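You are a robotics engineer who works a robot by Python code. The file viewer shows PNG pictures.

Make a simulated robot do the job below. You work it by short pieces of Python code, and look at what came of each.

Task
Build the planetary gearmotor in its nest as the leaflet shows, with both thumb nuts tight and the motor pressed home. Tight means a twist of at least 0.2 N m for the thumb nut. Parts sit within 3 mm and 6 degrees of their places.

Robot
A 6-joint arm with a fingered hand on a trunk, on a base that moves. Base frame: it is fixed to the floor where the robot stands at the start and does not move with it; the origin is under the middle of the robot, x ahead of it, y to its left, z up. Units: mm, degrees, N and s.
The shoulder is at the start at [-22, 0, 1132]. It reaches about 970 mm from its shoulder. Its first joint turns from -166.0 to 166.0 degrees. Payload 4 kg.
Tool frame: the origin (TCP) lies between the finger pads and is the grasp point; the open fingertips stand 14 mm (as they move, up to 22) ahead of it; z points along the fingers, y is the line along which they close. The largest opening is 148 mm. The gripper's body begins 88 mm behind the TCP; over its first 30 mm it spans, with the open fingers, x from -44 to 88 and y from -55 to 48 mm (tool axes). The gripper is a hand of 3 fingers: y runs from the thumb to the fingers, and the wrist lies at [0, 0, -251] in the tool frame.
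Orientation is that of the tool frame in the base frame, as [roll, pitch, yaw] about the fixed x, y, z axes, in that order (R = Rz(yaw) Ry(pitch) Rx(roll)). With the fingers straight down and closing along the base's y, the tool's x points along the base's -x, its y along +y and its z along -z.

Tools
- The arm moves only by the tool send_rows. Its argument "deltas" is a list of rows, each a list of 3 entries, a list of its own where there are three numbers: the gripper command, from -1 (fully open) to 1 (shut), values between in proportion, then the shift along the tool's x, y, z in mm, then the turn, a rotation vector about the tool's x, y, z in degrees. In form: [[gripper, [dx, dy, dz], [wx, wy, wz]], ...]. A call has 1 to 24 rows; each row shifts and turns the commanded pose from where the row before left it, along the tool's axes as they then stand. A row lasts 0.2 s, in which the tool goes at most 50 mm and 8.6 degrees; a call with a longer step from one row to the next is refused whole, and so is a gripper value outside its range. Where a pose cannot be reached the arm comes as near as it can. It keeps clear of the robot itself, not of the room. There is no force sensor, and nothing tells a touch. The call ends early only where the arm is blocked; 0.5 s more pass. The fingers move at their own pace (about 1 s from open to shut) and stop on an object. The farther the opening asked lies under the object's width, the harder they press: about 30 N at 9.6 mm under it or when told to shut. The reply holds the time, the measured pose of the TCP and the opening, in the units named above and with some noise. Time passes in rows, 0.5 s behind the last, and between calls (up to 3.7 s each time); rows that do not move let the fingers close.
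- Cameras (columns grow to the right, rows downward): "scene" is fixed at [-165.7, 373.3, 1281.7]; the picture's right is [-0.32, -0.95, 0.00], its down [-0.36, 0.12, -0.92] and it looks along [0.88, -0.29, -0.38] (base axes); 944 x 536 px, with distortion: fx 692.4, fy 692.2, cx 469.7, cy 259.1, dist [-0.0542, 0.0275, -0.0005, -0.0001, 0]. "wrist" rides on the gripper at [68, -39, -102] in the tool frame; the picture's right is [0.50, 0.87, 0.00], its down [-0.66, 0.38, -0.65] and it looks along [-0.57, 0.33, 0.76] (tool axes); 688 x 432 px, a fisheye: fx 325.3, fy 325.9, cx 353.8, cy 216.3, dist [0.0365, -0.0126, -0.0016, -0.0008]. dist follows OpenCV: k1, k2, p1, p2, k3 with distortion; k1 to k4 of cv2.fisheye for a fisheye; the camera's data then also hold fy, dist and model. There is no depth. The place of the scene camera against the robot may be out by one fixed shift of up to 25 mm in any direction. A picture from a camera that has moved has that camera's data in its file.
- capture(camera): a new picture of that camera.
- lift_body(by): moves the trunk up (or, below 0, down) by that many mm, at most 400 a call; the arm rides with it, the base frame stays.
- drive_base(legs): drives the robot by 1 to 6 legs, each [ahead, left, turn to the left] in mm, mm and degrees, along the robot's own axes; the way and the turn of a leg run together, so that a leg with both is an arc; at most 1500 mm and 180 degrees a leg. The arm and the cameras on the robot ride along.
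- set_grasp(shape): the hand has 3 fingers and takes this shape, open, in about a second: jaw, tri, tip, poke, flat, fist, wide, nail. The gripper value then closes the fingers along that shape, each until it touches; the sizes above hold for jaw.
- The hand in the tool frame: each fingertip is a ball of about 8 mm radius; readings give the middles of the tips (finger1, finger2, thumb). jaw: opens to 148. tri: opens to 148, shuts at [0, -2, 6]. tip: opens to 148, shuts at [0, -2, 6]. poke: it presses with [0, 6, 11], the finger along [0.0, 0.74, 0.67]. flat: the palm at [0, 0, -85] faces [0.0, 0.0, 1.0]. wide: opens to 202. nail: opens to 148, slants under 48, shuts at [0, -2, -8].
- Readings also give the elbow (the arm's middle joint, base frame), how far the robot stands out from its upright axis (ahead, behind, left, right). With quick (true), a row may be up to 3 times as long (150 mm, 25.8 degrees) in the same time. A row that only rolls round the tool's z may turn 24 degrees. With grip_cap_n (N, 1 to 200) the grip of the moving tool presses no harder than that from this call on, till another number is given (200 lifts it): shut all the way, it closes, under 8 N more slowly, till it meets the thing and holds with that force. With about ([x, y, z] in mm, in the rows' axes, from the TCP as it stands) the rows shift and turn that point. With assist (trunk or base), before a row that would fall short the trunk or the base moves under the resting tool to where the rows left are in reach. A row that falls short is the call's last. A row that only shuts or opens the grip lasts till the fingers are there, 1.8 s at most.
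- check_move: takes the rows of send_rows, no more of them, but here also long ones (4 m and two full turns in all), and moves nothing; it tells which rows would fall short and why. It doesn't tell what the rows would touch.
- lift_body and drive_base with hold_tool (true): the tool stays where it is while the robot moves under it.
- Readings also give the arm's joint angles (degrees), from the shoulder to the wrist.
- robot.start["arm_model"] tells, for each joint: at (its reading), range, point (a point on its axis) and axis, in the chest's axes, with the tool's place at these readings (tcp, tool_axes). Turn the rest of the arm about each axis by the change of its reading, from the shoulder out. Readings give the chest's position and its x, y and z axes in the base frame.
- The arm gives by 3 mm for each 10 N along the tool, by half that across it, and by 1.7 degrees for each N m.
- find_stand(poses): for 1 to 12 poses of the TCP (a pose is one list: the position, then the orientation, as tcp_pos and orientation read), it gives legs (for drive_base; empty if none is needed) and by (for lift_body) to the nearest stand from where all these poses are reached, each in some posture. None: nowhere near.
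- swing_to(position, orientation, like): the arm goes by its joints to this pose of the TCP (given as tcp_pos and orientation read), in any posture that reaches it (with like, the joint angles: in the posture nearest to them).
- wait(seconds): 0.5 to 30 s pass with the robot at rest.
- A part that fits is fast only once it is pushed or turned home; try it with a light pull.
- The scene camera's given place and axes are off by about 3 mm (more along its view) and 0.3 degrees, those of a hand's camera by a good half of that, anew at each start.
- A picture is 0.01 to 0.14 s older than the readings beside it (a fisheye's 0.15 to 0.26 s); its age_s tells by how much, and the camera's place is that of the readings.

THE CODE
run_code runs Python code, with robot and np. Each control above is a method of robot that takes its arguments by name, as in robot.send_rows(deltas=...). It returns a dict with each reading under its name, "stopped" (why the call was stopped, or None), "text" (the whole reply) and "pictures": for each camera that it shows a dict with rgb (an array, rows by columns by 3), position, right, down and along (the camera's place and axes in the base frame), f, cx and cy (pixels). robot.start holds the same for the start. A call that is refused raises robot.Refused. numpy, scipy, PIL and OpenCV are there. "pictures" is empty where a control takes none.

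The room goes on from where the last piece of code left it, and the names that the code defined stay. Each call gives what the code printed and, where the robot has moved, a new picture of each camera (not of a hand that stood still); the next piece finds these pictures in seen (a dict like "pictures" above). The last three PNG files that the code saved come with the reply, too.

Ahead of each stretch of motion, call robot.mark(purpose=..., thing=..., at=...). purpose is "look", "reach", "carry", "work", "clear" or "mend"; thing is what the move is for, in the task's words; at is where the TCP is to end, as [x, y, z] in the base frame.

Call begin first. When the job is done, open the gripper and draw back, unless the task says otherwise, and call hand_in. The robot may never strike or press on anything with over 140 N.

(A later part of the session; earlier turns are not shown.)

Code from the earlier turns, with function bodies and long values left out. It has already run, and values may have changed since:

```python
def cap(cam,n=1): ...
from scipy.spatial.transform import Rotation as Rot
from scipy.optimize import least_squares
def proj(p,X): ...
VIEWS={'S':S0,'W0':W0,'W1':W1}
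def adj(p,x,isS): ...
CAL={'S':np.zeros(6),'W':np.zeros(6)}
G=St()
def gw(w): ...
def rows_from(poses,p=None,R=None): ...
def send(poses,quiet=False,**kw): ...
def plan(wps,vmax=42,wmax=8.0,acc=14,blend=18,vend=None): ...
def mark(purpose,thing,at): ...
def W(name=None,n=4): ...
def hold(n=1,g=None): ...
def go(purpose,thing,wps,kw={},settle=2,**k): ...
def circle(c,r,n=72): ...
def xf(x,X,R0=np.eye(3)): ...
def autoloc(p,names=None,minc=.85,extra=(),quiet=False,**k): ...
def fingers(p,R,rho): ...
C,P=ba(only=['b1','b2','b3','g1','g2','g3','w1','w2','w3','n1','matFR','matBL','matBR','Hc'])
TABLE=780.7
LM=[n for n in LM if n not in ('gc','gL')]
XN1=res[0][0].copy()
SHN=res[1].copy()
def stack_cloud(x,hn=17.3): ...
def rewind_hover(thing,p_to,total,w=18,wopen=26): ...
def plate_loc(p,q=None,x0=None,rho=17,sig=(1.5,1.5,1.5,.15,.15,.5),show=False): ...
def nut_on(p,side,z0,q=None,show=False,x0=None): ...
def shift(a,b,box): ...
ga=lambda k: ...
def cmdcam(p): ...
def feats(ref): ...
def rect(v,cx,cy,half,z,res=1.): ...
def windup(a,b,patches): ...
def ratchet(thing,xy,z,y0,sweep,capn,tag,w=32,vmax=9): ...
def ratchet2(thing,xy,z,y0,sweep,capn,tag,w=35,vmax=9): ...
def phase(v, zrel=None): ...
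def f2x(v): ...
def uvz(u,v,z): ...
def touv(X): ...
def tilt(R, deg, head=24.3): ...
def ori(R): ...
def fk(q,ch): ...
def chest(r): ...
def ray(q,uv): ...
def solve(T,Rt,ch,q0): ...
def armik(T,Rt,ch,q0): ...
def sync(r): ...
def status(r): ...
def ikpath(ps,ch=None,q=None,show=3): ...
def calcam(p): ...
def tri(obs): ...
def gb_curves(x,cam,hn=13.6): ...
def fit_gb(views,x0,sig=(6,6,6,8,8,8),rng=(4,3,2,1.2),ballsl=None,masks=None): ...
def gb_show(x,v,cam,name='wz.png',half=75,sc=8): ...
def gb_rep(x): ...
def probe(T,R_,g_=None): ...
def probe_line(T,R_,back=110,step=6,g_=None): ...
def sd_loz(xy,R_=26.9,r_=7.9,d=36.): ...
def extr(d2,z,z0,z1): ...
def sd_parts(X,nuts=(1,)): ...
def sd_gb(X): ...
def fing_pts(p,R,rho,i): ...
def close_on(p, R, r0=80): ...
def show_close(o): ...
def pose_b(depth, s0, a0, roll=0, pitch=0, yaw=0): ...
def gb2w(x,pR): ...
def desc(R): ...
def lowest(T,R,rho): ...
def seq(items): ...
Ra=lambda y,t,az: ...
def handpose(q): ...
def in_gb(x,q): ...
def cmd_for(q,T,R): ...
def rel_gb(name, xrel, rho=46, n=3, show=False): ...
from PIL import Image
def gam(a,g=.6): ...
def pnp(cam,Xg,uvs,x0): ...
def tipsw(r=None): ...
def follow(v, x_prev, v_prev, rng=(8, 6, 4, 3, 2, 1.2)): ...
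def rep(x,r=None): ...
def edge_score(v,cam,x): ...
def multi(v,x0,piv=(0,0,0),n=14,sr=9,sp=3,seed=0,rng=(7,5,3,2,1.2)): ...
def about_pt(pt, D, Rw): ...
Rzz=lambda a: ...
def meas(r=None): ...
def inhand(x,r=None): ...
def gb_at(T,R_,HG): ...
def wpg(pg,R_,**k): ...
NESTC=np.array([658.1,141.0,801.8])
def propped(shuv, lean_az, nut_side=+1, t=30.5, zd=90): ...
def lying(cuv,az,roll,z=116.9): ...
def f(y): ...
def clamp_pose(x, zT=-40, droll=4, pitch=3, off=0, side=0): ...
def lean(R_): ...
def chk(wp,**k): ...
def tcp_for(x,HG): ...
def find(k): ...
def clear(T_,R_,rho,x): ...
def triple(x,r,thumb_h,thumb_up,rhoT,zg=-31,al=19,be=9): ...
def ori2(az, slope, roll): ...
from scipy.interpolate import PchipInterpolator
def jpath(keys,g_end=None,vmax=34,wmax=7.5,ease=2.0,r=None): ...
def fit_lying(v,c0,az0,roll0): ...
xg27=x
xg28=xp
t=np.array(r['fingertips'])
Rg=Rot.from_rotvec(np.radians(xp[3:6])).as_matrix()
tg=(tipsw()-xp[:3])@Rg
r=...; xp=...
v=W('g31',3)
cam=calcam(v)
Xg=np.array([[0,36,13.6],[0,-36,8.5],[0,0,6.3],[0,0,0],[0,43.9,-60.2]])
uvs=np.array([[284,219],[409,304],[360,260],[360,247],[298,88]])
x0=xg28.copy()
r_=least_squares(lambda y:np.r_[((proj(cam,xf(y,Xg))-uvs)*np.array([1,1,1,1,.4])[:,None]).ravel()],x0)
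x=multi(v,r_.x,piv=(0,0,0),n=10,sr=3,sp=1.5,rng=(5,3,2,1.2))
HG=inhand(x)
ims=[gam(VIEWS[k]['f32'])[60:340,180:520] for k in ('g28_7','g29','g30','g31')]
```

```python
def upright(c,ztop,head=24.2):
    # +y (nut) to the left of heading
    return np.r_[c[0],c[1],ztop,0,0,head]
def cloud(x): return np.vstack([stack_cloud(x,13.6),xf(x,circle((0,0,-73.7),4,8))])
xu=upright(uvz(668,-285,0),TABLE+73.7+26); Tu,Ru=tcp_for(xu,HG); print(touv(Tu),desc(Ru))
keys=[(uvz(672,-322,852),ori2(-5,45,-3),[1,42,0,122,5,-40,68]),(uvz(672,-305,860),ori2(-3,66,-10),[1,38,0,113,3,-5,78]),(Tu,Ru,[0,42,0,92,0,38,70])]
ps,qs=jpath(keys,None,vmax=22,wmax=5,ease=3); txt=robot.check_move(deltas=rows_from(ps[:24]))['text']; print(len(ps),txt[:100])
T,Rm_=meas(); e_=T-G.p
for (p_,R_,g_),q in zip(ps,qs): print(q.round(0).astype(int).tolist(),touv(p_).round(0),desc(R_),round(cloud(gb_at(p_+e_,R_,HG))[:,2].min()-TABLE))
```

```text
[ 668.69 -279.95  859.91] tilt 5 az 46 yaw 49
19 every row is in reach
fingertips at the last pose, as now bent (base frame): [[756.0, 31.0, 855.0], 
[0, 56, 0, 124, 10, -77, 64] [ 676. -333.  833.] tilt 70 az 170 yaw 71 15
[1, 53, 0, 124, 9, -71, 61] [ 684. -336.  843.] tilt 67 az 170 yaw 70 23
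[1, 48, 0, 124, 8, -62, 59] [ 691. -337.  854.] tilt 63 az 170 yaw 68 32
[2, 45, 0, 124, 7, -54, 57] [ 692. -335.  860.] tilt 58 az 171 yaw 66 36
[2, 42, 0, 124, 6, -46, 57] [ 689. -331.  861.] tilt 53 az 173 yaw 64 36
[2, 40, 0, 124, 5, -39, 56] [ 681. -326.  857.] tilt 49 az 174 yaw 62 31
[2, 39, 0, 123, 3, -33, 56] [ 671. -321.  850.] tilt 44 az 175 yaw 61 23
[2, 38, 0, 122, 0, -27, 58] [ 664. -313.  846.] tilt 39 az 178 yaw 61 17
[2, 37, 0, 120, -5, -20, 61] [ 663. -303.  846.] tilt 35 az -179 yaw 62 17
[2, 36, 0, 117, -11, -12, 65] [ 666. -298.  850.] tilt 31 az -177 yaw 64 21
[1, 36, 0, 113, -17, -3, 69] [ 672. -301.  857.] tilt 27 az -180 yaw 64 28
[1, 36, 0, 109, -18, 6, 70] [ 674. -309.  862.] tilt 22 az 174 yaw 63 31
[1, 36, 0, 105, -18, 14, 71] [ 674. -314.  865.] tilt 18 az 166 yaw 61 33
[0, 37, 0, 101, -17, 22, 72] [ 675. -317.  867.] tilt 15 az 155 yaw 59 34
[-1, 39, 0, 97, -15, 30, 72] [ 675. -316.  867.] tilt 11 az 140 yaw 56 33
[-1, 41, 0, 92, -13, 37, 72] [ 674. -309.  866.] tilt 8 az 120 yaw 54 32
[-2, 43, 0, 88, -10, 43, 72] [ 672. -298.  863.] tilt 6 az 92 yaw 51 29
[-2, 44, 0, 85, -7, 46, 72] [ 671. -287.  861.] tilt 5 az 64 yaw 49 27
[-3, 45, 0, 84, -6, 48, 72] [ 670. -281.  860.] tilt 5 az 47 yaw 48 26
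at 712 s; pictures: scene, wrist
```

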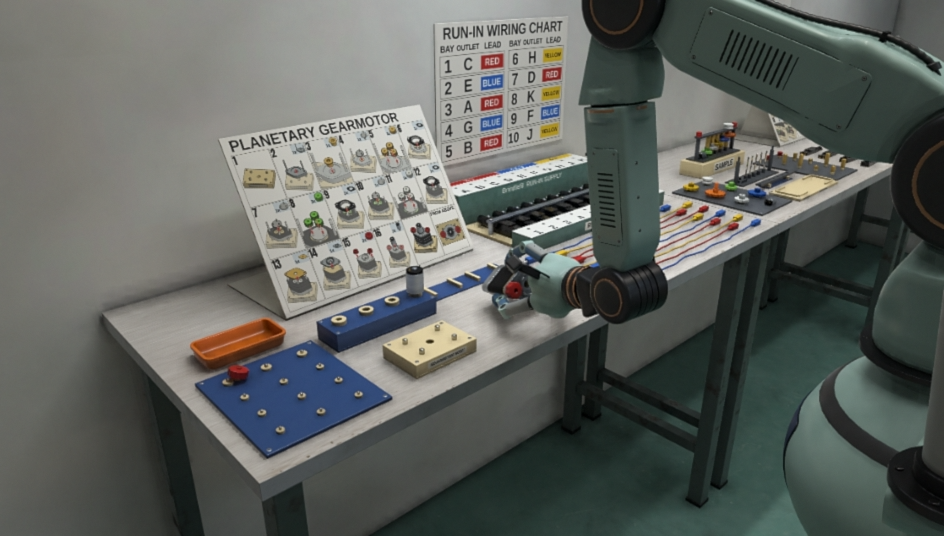

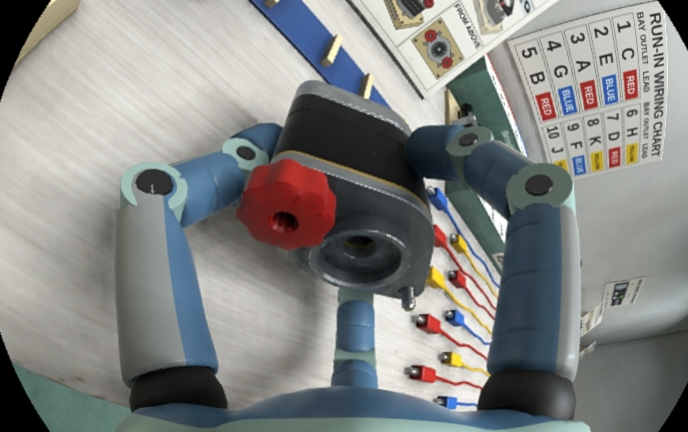

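```python
def wpath(Tend,Rend,qg,via=(),n=20,g_end=None):
    r=G.last; ch=chest(r); qn=np.array(r['joint angles'],float); t0,R0_,_=fk(qn,ch); Tm,Rm=meas(r); dT=Tm-t0; dR=Rm@R0_.T; eT=G.p-Tm; eR=G.R@Rm.T
    qe,e=armik(Tend-dT,dR.T@Rend,ch,qg); assert e<.5
    pts=np.array([Tm,*via,Tend]); f=PchipInterpolator(np.linspace(0,1,len(pts)),pts,axis=0)
    out=[];qs=[];q=qn.copy()
    for k in range(1,n+1):
        u=k/n; s=.55*(u*u*(3-2*u))+.45*u; w_=qn[4:]+(qe[4:]-qn[4:])*s; P_=f(s)
        y=least_squares(lambda y:fk(np.r_[y[0],y[1],0,y[2],w_],ch)[0]+dT-P_,q[[0,1,3]]).x; q=np.r_[y[0],y[1],0,y[2],w_]; qs.append(q)
        out.append((P_+eT,eR@dR@fk(q,ch)[1],G.g if g_end is None else G.g+(g_end-G.g)*np.clip((u-.35)/.4,0,1)))
    return out,np.array(qs)
ps,qs=wpath(Tu,Ru,[-3,45,0,84,-6,48,72],via=[uvz(670,-308,853)],n=19); txt=robot.check_move(deltas=rows_from(ps))['text']; print(txt[:60])
cl=[round(cloud(gb_at(p_+e_,R_,HG))[:,2].min()-TABLE) for p_,R_,g_ in ps]; print(cl,qs[:,4].round(0),qs[:,5].round(0)); print(max(np.linalg.norm(r_[2]) for r_ in rows_from(ps)))
if txt.startswith('every') and min(cl)>=9:
    mark('mend','gearbox',ps[-1][0]); r=send(ps+[ps[-1]])
    v=W('g32',3); x=multi(v,gb_at(*meas(),HG),piv=(0,0,-25),n=8,sr=3,sp=1.5,rng=(5,3,2,1.2)); rep(x); xg32=x; gb_show(x,v,calcam(v),half=140,sc=3); H_=inhand(x); print(H_[0].round(1),H_[1].round(2))
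```

```text
every row is in reach
fingertips at the last pose, as now be
[11, 12, 13, 15, 16, 18, 20, 22, 23, 24, 26, 26, 25, 25, 25, 25, 26, 26, 26] [ 9.  9.  8.  7.  6.  5.  5.  4.  3.  1.  0. -1. -1. -2. -3. -4. -5. -5. -6.] [-77. -72. -66. -60. -53. -45. -37. -29. -20. -12.  -3.   5.  13.  21.  28.  34.  40.  45.  48.]
4.943309479244808
t 716.3 tcp [726.   19.3 860.3] cmd [726.38  19.9  860.23] err [-0.38 -0.6   0.07] rot err [-0.14  0.03  0.07] yaw 48.3 w 56.9 stopped None
   tips [[28.4, 17.6, 3.9], [-31.9, 21.5, 6.1], [0.3, -33.6, 5.0]] q [-2.7, 44.9, 0.0, 83.9, -5.7, 48.1, 72.7]
[(np.float64(21.1), 0.43), (np.float64(17.0), 0.38), (np.float64(14.8), 0.48), (np.float64(14.6), 0.4), (np.float64(12.6), 0.43)]
centre uv [ 671.6 -286.8  852. ] axis az 101.2 elev 88.7 nut dir [ 0.01  1.   -0.02] elev -1.3 lowest [ 670.1 -243.8  821. ] top 895.1
tips in gb [[30.8, 1.1, -27.5], [-22.3, -27.7, -24.6], [-16.1, 35.8, -27.1]]
[ -2.3   6.1 -21.3] [[ 0.91  0.42 -0.08]
 [ 0.42 -0.91  0.02]
 [-0.07 -0.05 -1.  ]]
at 716 s; pictures: scene, wrist, wz.png
```

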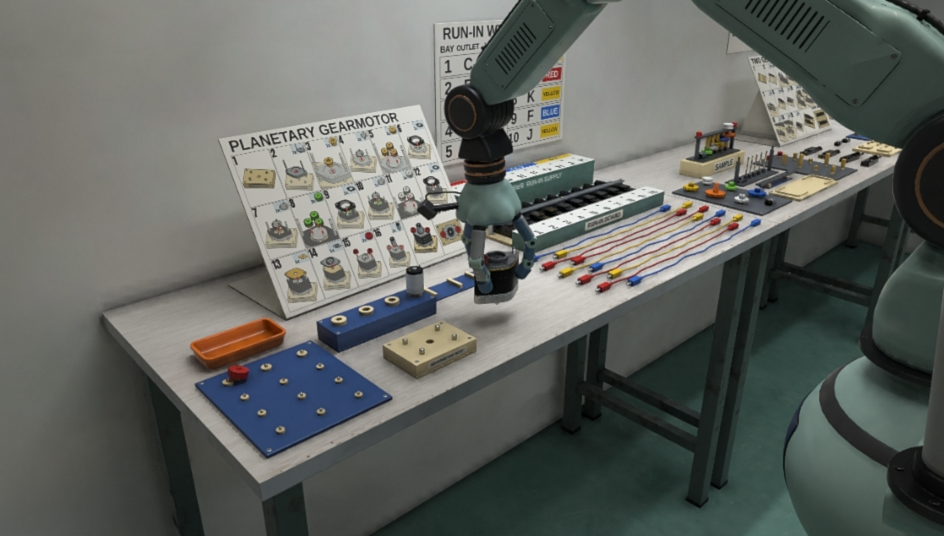

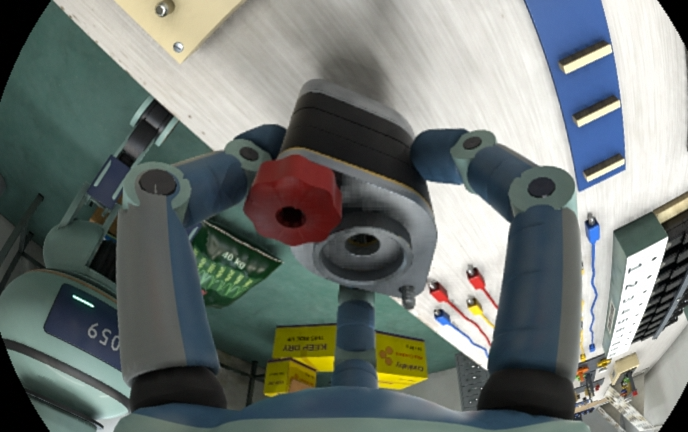

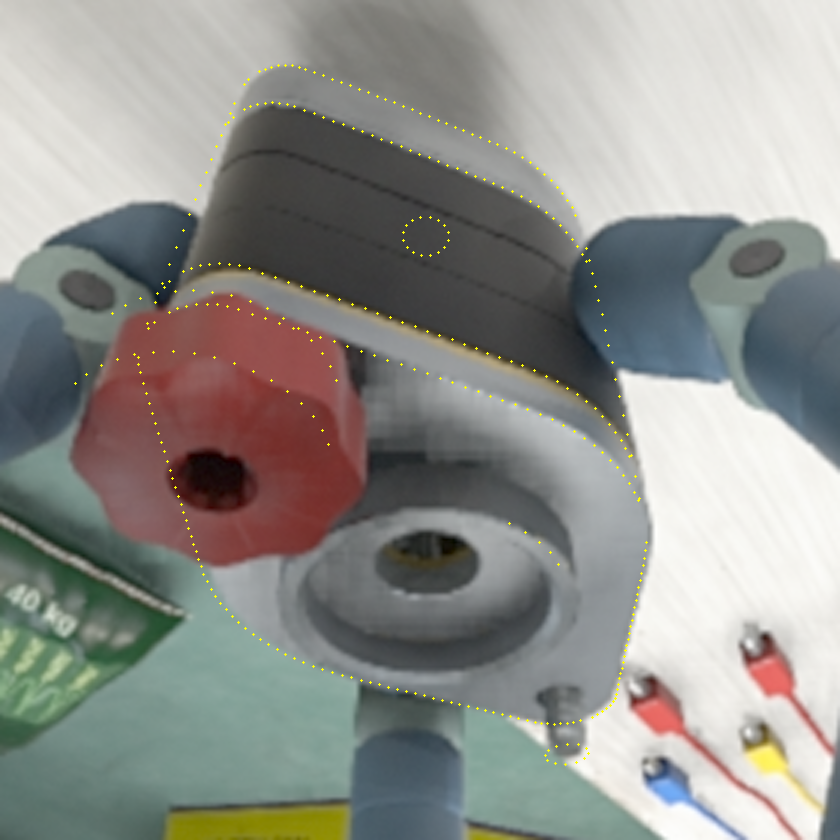

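```python
print(LM); print({k:P[k].round(1).tolist() for k in P if k in LM})
HG=H_; T,Rm_=meas(); e_=T-G.p; eR=G.R@Rm_.T
xn=upright(NESTC,801.8+73.7+18); Tn_,Rn_=tcp_for(xn,HG)
wp=[dict(p=G.p+uvz(-2,30,14),v=16),dict(p=Tn_-e_,R=eR@Rn_,v=20)]
ps,txt=chk(wp,acc=5,wmax=4); print(txt,[round(cloud(gb_at(p_+e_,R_,HG))[:,2].min()) for p_,R_,g_ in ps])
if txt.startswith('every'):
    mark('mend','gearbox',ps[-1][0]); r=send(ps+[ps[-1]]*2)
    v=W('g33',4); s=cap('scene',4); VIEWS['s_g33']=s
    Image.fromarray(gam(v['f32'],.8)).resize((1376,864),Image.BICUBIC).save('a.png'); Image.fromarray(gam(s['f32'],.8)[260:390,370:500]).resize((1040,1040),Image.BICUBIC).save('b.png')
```

```text
['nsFR', 'nsBR', 'nsFL', 'nsBL', 'bsFL', 'bsFR', 'matFR', 'matFL']
{'nsFL': [610.1, 172.6, 801.7], 'nsFR': [649.5, 85.1, 801.7], 'nsBL': [666.7, 198.2, 801.7], 'nsBR': [706.0, 110.5, 801.9], 'bsFR': [781.5, 103.9, 809.6], 'bsFL': [710.1, 262.6, 809.6], 'matFR': [567.5, 225.6, 785.8], 'matFL': [500.9, 373.3, 786.0]}
every row is in reach [810, 814, 819, 822, 822, 821, 821, 820, 820, 820, 820]
t 719.4 tcp [654.3 144.7 872.7] cmd [654.43 145.74 871.88] err [-0.13 -1.04  0.82] rot err [-0.25 -0.26  0.4 ] yaw 48.8 w 57.0 stopped None
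   tips [[28.4, 17.6, 3.9], [-31.9, 21.5, 6.1], [0.3, -33.6, 5.0]] q [-16.3, 45.3, 0.0, 81.2, -4.8, 51.2, 84.9]
at 719 s; pictures: scene, wrist, a.png, b.png
```

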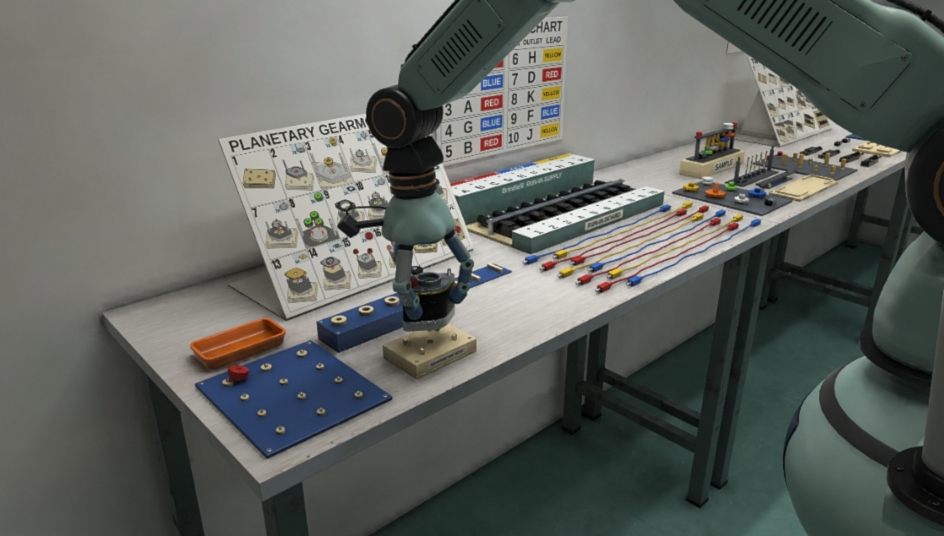

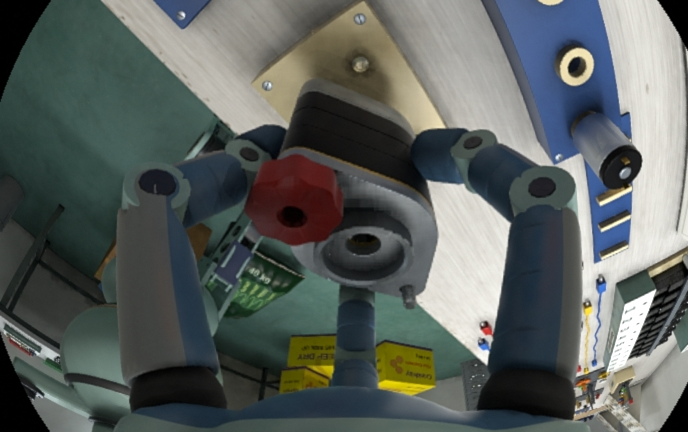

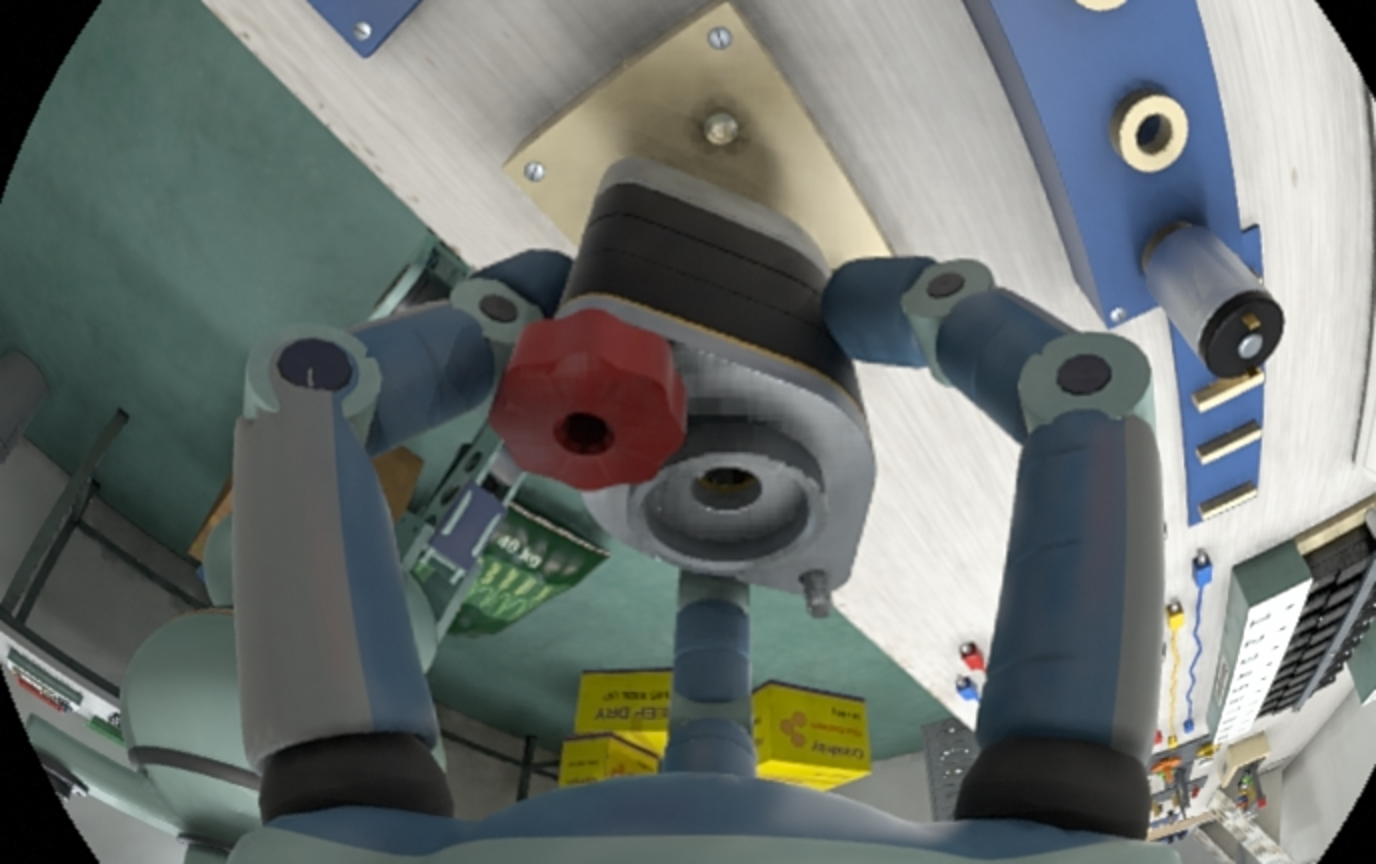

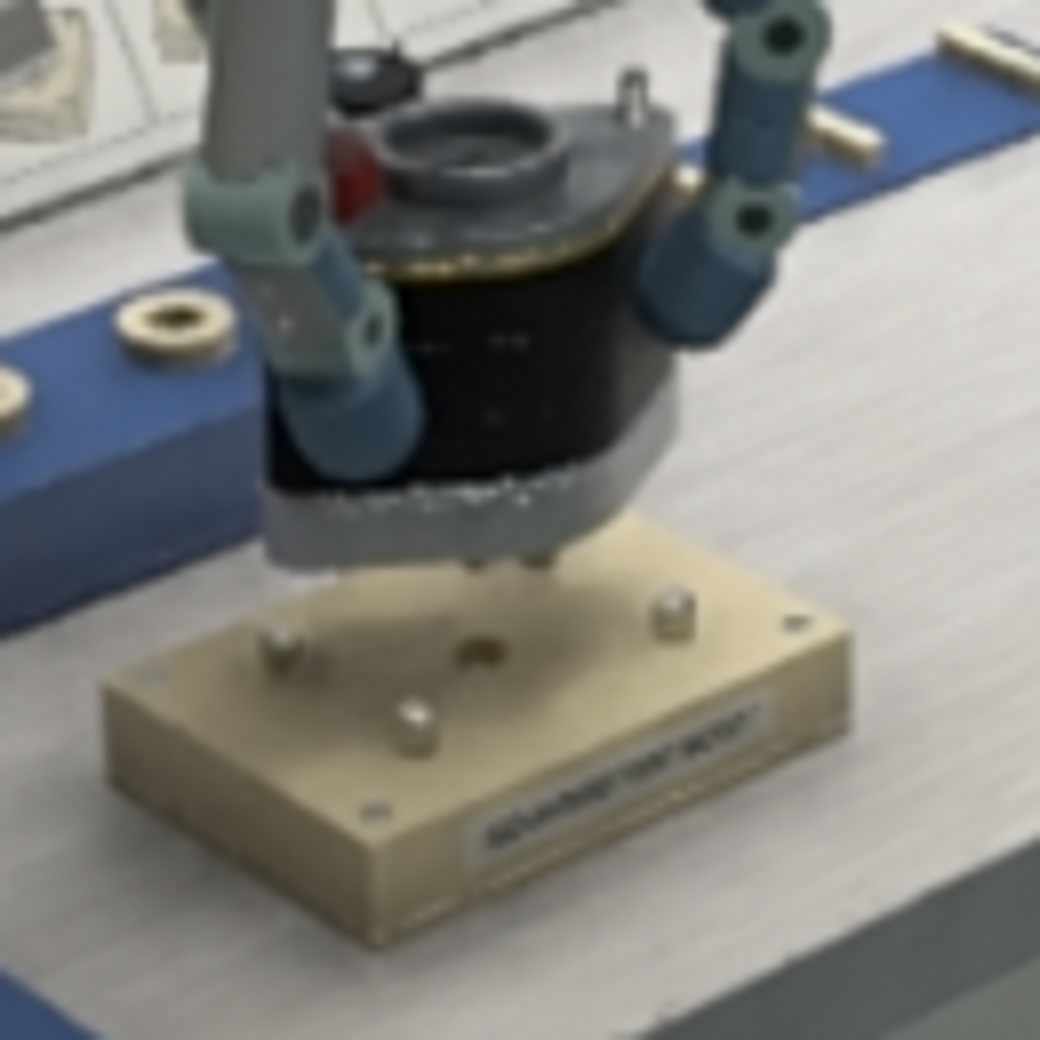

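```python
def prior(p): return adj(p,CAL['W'],0) | {'position':adj(p,CAL['W'],0)['position']+OFF2}
OFF2=np.zeros(3)
q=autoloc(v,search=6,minc=.75); OFF2=q['position']-calcam(v)['position']; print(OFF2)
q=autoloc(v,search=3,minc=.75); OFF2=q['position']-calcam(v)['position']; print(OFF2)
def handballs(q,r=None):
    r=r or G.last; T_,R_=handpose(q); t=np.array(r['fingertips']); rho=np.hypot(t[:,0],t[:,1])
    return [(a+(b-a)*s_,r_+2.5) for a,b,r_ in fingers(T_,R_,rho) for s_ in np.linspace(0,1,6)]
x0=gb_at(*handpose(q),HG); B=handballs(q)
nutb=[(xf(x0,[[0,36,9.3]])[0],12.5)]
def fit2(x0,v,q,s,B,rng=(5,3,2,1.2)):
    nutb=[(xf(x0,[[0,36,9.3]])[0],11)]
    return fit_gb([(v['f32'],q),(s['f32'],C['S'])],x0,rng=rng,ballsl=[B,B+nutb])
x,e=fit2(x0,v,q,s,B); print(e); x,e=fit2(x,v,q,s,B,(3,2,1.2)); print(e); gb_rep(x); xg33=x
def nestrep(x):
    Rg=Rot.from_rotvec(np.radians(x[3:6])).as_matrix(); b=xf(x,[[0,0,-60.2],[0,0,-73.7]]); ax=touv(Rg[:,2])
    print('bottom-nest',touv(b[0]-NESTC).round(2),'shaft tip',touv(b[1]-NESTC).round(2),'lean uv deg',np.degrees(ax[:2]).round(2),'heading',round(np.degrees(np.arctan2(Rg[1,0],Rg[0,0])),2))
nestrep(x); gb_show(x,v,q,half=130,sc=4); gb_show(x,s,C['S'],name='b.png',half=50,sc=10)
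```

```text
loc shift [0.54 0.14 0.23] [0.01 0.1  0.01] {'bsFR': 0.06}
[0.54 0.14 0.23]
  loc shift [0.22 0.06 0.1 ] [0.   0.04 0.01] {'bsFR': 0.03}
[0.76 0.2  0.33]
0.4293324592516498
0.4208796547824051
centre uv [ 657.7 -142.9  864.3] axis az -70.8 elev 88.8 nut dir [0.02 1.   0.02] elev 1.1 lowest [ 659.4 -185.7  833.4] top 908.9
bottom-nest [-0.32  0.04 32.27] shaft tip [-0.41  0.31 18.77] lean uv deg [ 0.4  -1.15] heading 22.99
at 719 s; pictures: wz.png, b.png
```

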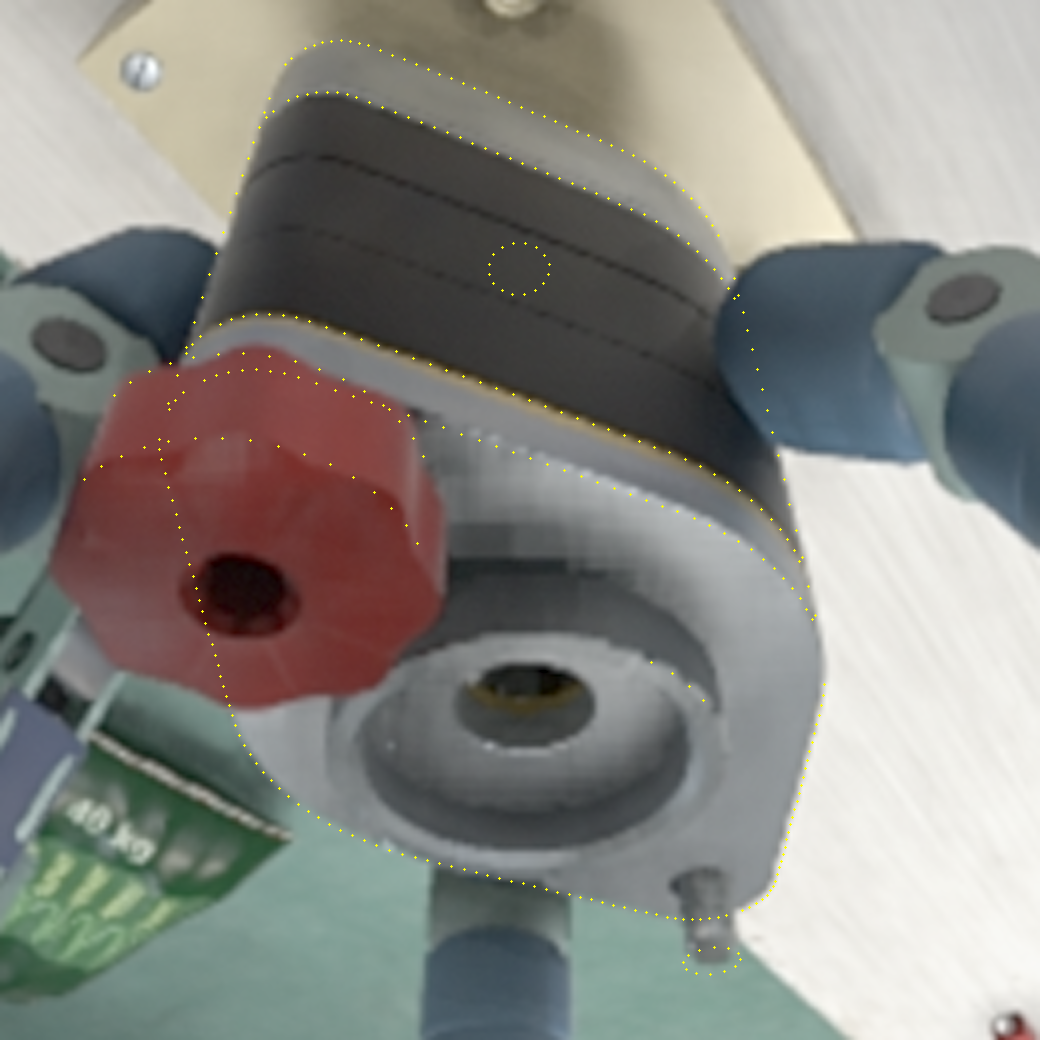

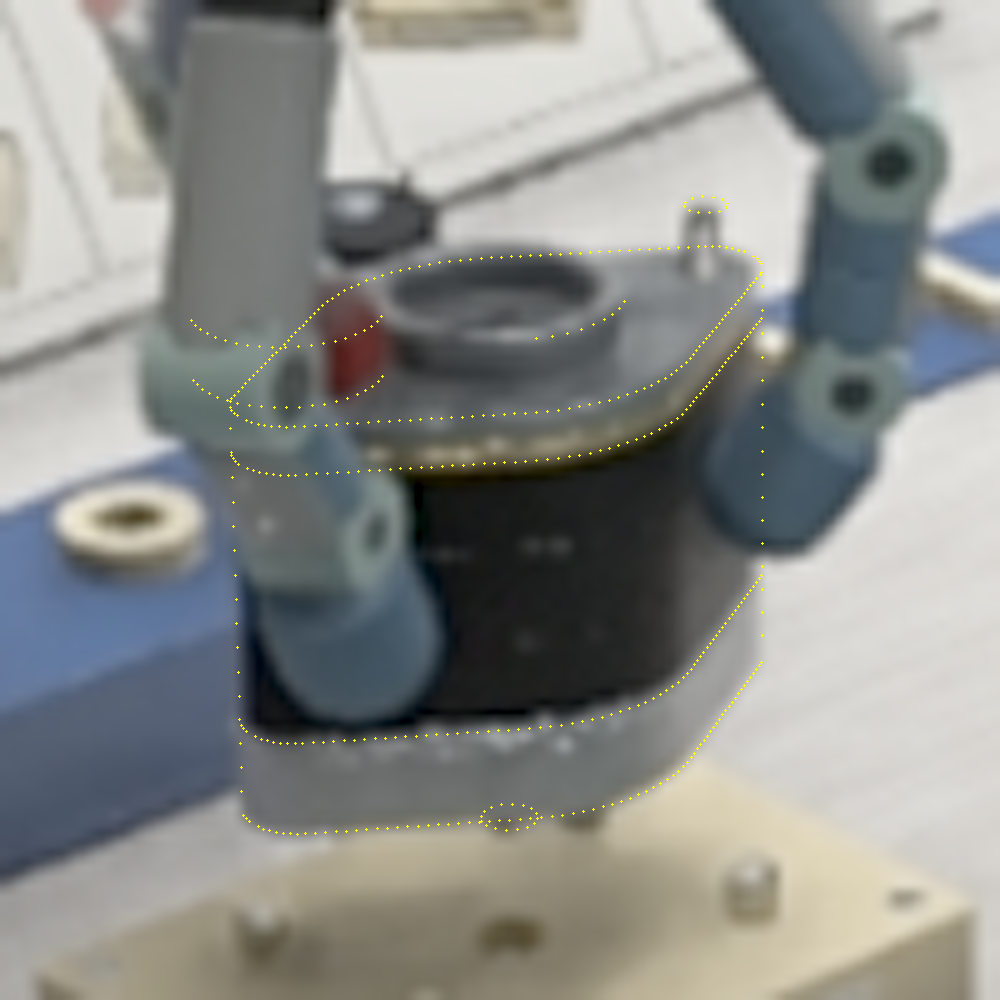

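```python
print({k:(proj(q,P[k])[0]*2+.5).round(1) for k in ['nsFL','nsBL','matFR','bsFR']})  # seen: (535,172),(720,37),(362,31),(1117,316)
def moveto_gb(x,xt):
    D=Rot.from_rotvec(np.radians(xt[3:6]))*Rot.from_rotvec(np.radians(x[3:6])).inv(); T_=np.array(G.last['tcp_pos'])+OFF2
    return dict(p=G.p+(xt[:3]+D.apply(T_-x[:3])-T_),R=D.as_matrix()@G.R)
w1=moveto_gb(xg33,upright(NESTC,862.3+18)); w2=moveto_gb(xg33,upright(NESTC,862.3+8.5))
r=go('mend','gearbox',[dict(**w1,v=6),dict(**w2,v=4)],settle=1,acc=3,blend=3,wmax=1)
v=W('g34',3); s=cap('scene',3); q=autoloc(v,search=4,minc=.7); B=handballs(q)
x0=upright(NESTC,862.3+8.5); x,e=fit2(x0,v,q,s,B); x,e=fit2(x,v,q,s,B,(3,2,1.2)); print(e); nestrep(x); xg34=x; gb_show(x,s,C['S'],name='b.png',half=50,sc=10)
```

```text
{'nsFL': array([533. , 168.8]), 'nsBL': array([719.2,  33.7]), 'matFR': array([360.3,  28. ]), 'bsFR': array([1118.3,  312.6])}
t 721.3 tcp [652.3 145.6 848.9] cmd [654.07 146.37 848.31] err [-1.77 -0.77  0.59] rot err [0.02 0.19 0.04] yaw 49.9 w 56.4 stopped None
   tips [[28.4, 17.6, 3.9], [-31.9, 21.5, 6.1], [0.3, -33.6, 5.0]] q [-16.7, 47.7, 0.0, 81.1, -6.3, 49.1, 85.5]
  loc shift [-0.16 -1.91  0.23] [-0.17  0.07 -0.05] {'matFR': 0.1}
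0.4637304248537343
bottom-nest [-1.84 -0.33  9.28] shaft tip [-1.83 -0.42 -4.22] lean uv deg [-0.05  0.37] heading 24.13
at 721 s; pictures: scene, wrist, b.png
```

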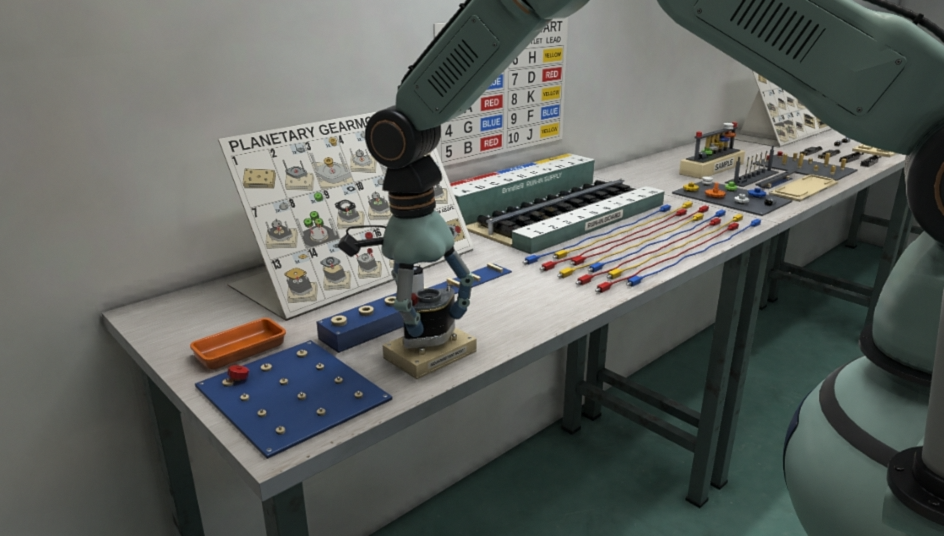

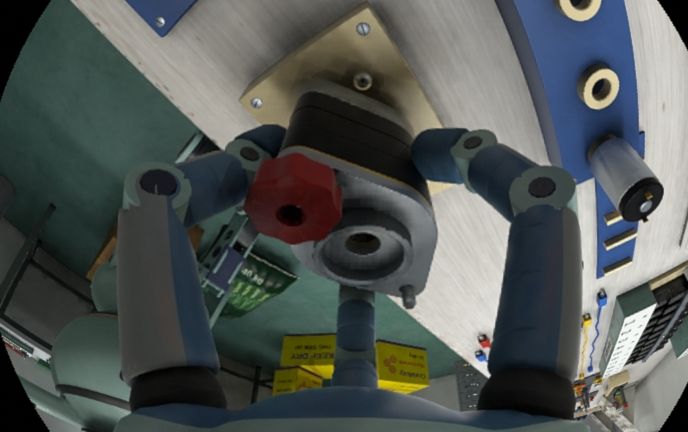

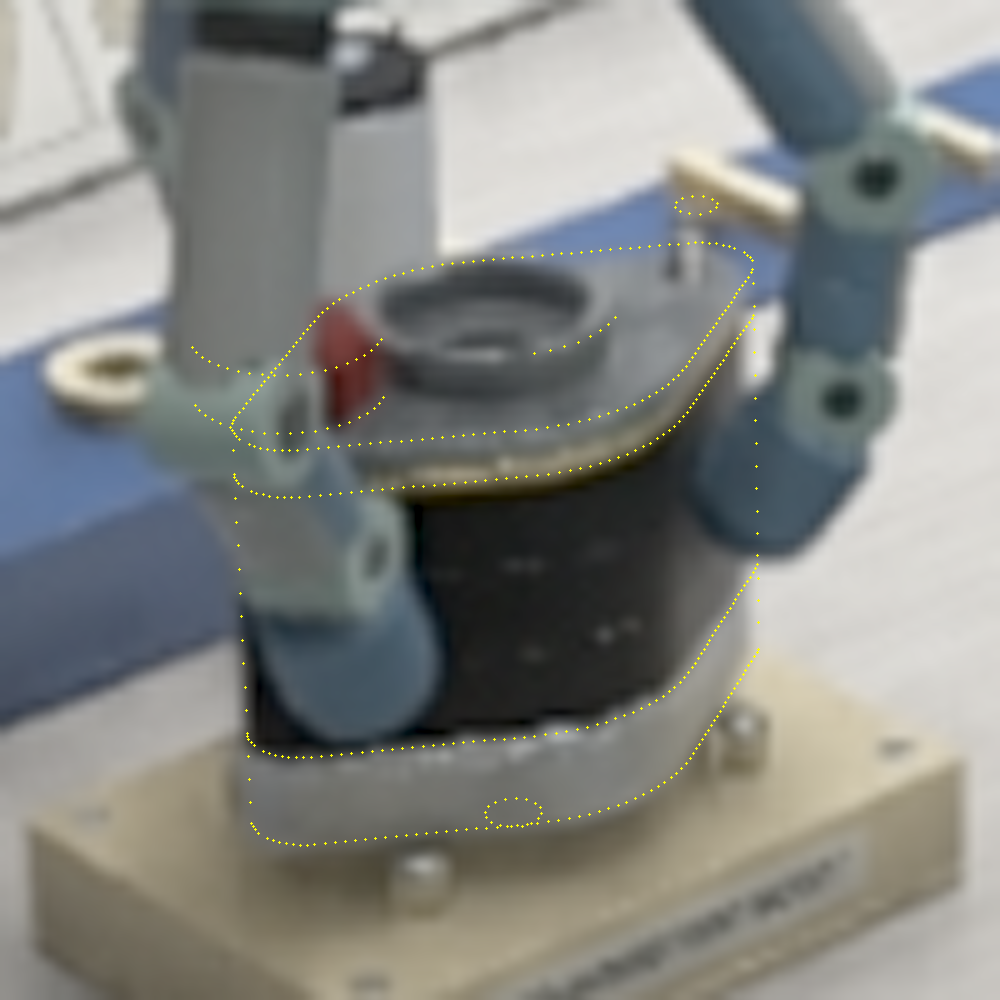

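```python
def screw(v,uv0,r=7):
    im=v['f32']; x0,y0=np.round(uv0).astype(int); c=im[y0-r:y0+r+1,x0-r:x0+r+1]; bg=np.median(np.r_[c[0],c[-1],c[:,0],c[:,-1]],0)
    ch=c/c.sum(2,keepdims=True); d=np.linalg.norm(ch-bg/bg.sum(),axis=2); w_=np.clip(d/np.percentile(d,88),0,1); w_[w_<.45]=0
    yy,xx=np.mgrid[-r:r+1,-r:r+1]; return np.array([x0+(w_*xx).sum()/w_.sum(),y0+(w_*yy).sum()/w_.sum()])
def loc2(v,names,r=7,quiet=False):
    q=prior(v); 
    for it in range(2):
        X=np.array([P[k] for k in names]); uv=np.array([screw(v,screw(v,proj(q,P[k])[0],r),r) for k in names]); q0=prior(v)
        s_=least_squares(lambda x:np.r_[((proj(adj(q0,x,0),X)-uv)/.3).ravel(),x[:3]/2,x[3:]/.2],np.zeros(6),loss='soft_l1',f_scale=2); q=adj(q0,s_.x,0)
    if not quiet: print('shift vs readings',(q['position']-calcam(v)['position']).round(2),s_.x[3:].round(2),np.linalg.norm(proj(q,X)-uv,axis=1).round(2))
    return q
for k in ('g33','g34'):
    q=loc2(VIEWS[k],['nsFL','nsBL','matFR'])
B=handballs(q); x,e=fit2(xg34,v,q,s,B,(3,2,1.2)); nestrep(x); xg34=x
x,e=fit_gb([(v['f32'],q)],xg34,rng=(3,2,1.2),ballsl=[B]); nestrep(x)
print(handpose(q)[0]-np.array(G.last['tcp_pos']))
```

```text
shift vs readings [0.82 1.22 0.53] [-0.01  0.04 -0.02] [0.12 0.1  0.07]
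shift vs readings [ 1.44 -0.67 -0.41] [-0.03  0.07 -0.04] [0.06 0.04 0.09]
bottom-nest [-1.1   0.    9.15] shaft tip [-0.89  0.07 -4.34] lean uv deg [-0.88 -0.27] heading 24.63
bottom-nest [0.5  1.24 8.74] shaft tip [ 1.    1.59 -4.74] lean uv deg [-2.11 -1.51] heading 24.36
[2.17 0.28 0.76]
at 721 s; pictures: none, as the robot has not moved
```

```python
z0=G.last['tcp_pos'][2]
r=go('mend','gearbox',[dict(p=G.p+uvz(.9,0,-2),v=2.5),dict(p=G.p+uvz(.9,0,-12.2),v=3)],settle=2,acc=2,blend=1)
print(r['tcp_pos'][2]-z0)
v=W('g35',3); s=cap('scene',3); q=loc2(v,['nsFL','nsBL','matFR']); B=handballs(q)
x,e=fit2(upright(NESTC,862.3),v,q,s,B); x,e=fit2(x,v,q,s,B,(3,2,1.2)); print(e); nestrep(x); xg35=x; gb_show(x,s,C['S'],name='b.png',half=50,sc=10)
```

```text
t 723.4 tcp [654.2 146.5 839.7] cmd [654.89 146.74 836.11] err [-0.69 -0.24  3.59] rot err [ 0.11 -0.01  0.15] yaw 49.9 w 56.9 stopped None
   tips [[28.4, 17.6, 3.9], [-31.9, 21.5, 6.1], [0.3, -33.6, 5.0]] q [-16.7, 48.8, 0.0, 80.6, -6.4, 48.4, 85.6]
-9.199999999999932
shift vs readings [1.24 0.62 0.67] [-0.    0.06 -0.09] [0.07 0.08 0.02]
0.3871101212989414
bottom-nest [0.78 0.7  0.19] shaft tip [  0.84   0.73 -13.31] lean uv deg [-0.25 -0.15] heading 24.15
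at 723 s; pictures: scene, wrist, b.png
```

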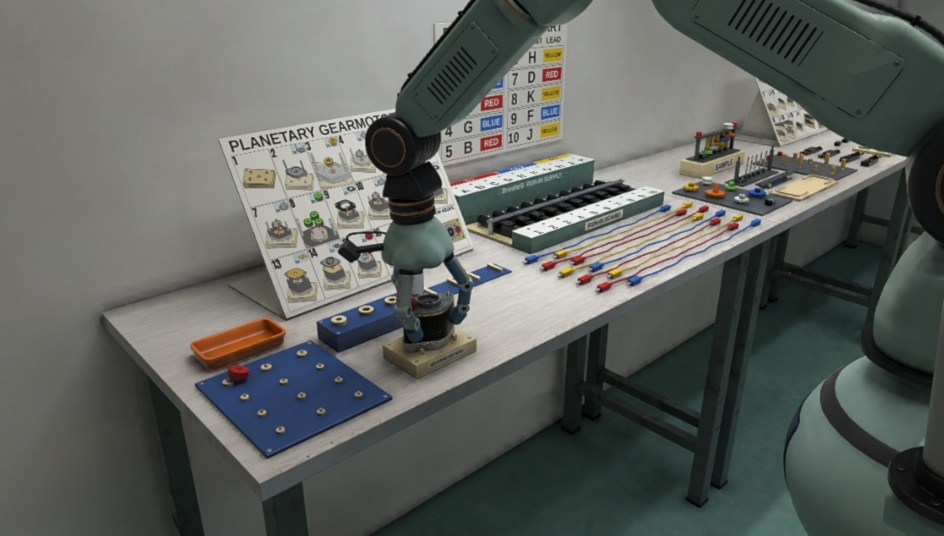

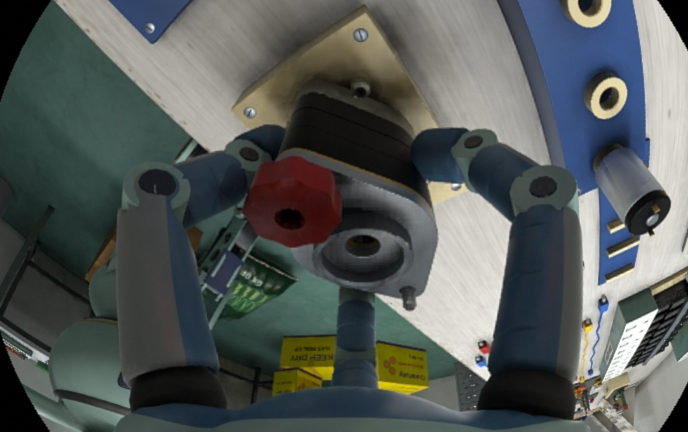

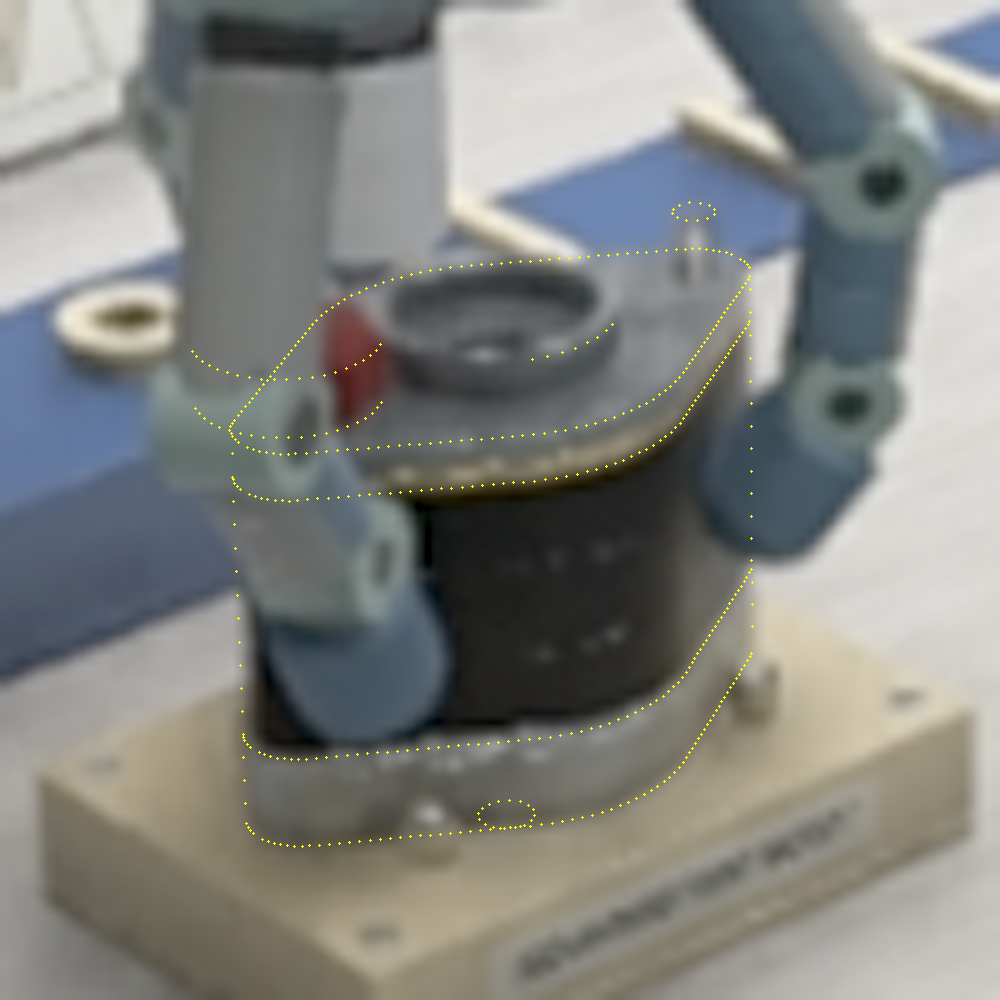

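```python
mark('clear','gearbox',G.p+[0,0,75])
r=send(hold(3,1.0),grip_cap_n=4)
r=send(hold(4,gw(98)),grip_cap_n=200); t=np.array(r['fingertips'])
if np.hypot(t[:,0],t[:,1]).min()>52:
    r=send(plan([dict(p=G.p+[0,0,72],v=24)])+[])
v=W('g36',4); s=cap('scene',4); q=loc2(v,['nsFL','nsBL','matFR']); B=handballs(q)
x,e=fit2(upright(NESTC,862.3),v,q,s,B); x,e=fit2(x,v,q,s,B,(3,2,1.2)); print(e); nestrep(x); xg36=x; gb_show(x,v,q,half=80,sc=6)
```

```text
t 724.5 tcp [654.6 146.2 839.6] cmd [654.89 146.74 836.11] err [-0.29 -0.54  3.49] rot err [-0.03 -0.03  0.06] yaw 49.9 w 59.9 stopped None
   tips [[29.4, 17.3, 5.1], [-32.6, 20.0, 6.6], [-0.5, -37.6, 5.6]] q [-16.6, 48.8, 0.0, 80.6, -6.5, 48.3, 85.7]
t 726.0 tcp [653.5 146.3 837.1] cmd [654.89 146.74 836.11] err [-1.39 -0.44  0.99] rot err [-0.04  0.12  0.05] yaw 49.9 w 96.2 stopped None
   tips [[49.0, 28.1, 6.1], [-49.0, 28.0, 6.1], [-0.3, -56.9, 6.0]] q [-16.7, 49.1, 0.0, 80.6, -6.4, 48.2, 85.6]
t 727.4 tcp [654.2 146.5 908.1] cmd [654.89 146.74 908.11] err [-0.69 -0.24 -0.01] rot err [0.03 0.05 0.15] yaw 49.9 w 96.2 stopped None
   tips [[49.0, 28.1, 6.1], [-49.0, 28.0, 6.1], [-0.3, -56.9, 6.0]] q [-16.9, 42.1, 0.0, 80.8, -5.9, 54.9, 84.9]
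Traceback (most recent call last):
  File "code444", line 6, in <module>
    v=W('g36',4); s=cap('scene',4); q=loc2(v,['nsFL','nsBL','matFR']); B=handballs(q)
                                      ~~~~^^^^^^^^^^^^^^^^^^^^^^^^^^^
  File "code442", line 8, in loc2
    X=np.array([P[k] for k in names]); uv=np.array([screw(v,screw(v,proj(q,P[k])[0],r),r) for k in names]); q0=prior(v)
                                                            ~~~~~^^^^^^^^^^^^^^^^^^^^^
  File "code442", line 2, in screw
    im=v['f32']; x0,y0=np.round(uv0).astype(int); c=im[y0-r:y0+r+1,x0-r:x0+r+1]; bg=np.median(np.r_[c[0],c[-1],c[:,0],c[:,-1]],0)
                                                                                                    ~^^^
IndexError: index 0 is out of bounds for axis 0 with size 0
at 727 s; pictures: scene, wrist
```

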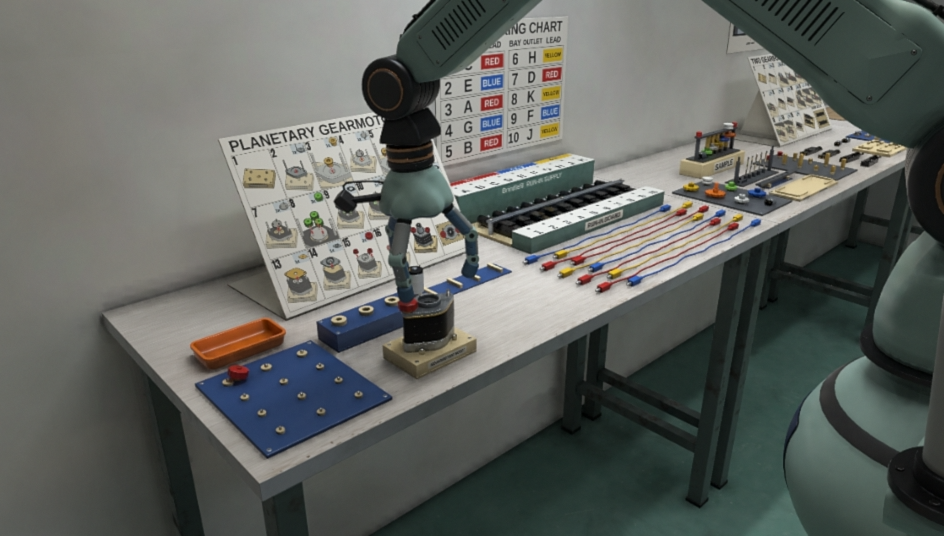

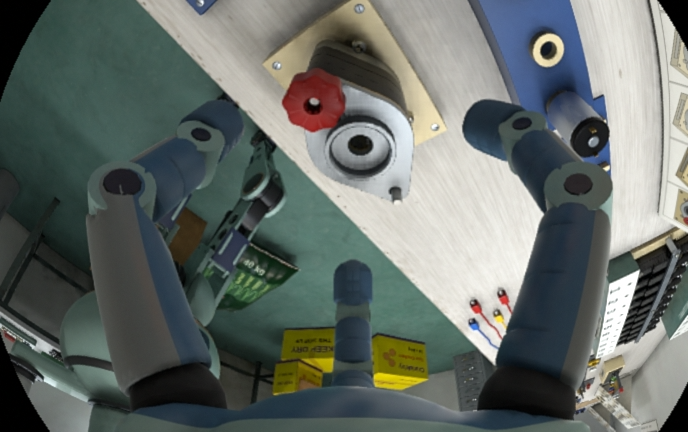

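```python
q=loc2(v,['nsFL','nsBL','nsBR'],r=6); B=handballs(q)
x,e=fit2(upright(NESTC,862.3),v,q,s,B); x,e=fit2(x,v,q,s,B,(3,2,1.2)); print(e); nestrep(x); xg36=x; gb_show(x,v,q,half=80,sc=7)
print(XN1,SHN)
```

```text
shift vs readings [ 0.73  0.6  -5.07] [ 0.05 -0.01  0.01] [0.23 0.14 0.16]
0.40769727711758175
bottom-nest [0.47 0.9  0.39] shaft tip [  0.54   0.84 -13.11] lean uv deg [-0.27  0.26] heading 24.32
[666.39 401.6  801.52  14.87   9.23  -1.15] [12.85  0.62  8.59  4.14]
at 727 s; pictures: wz.png
```

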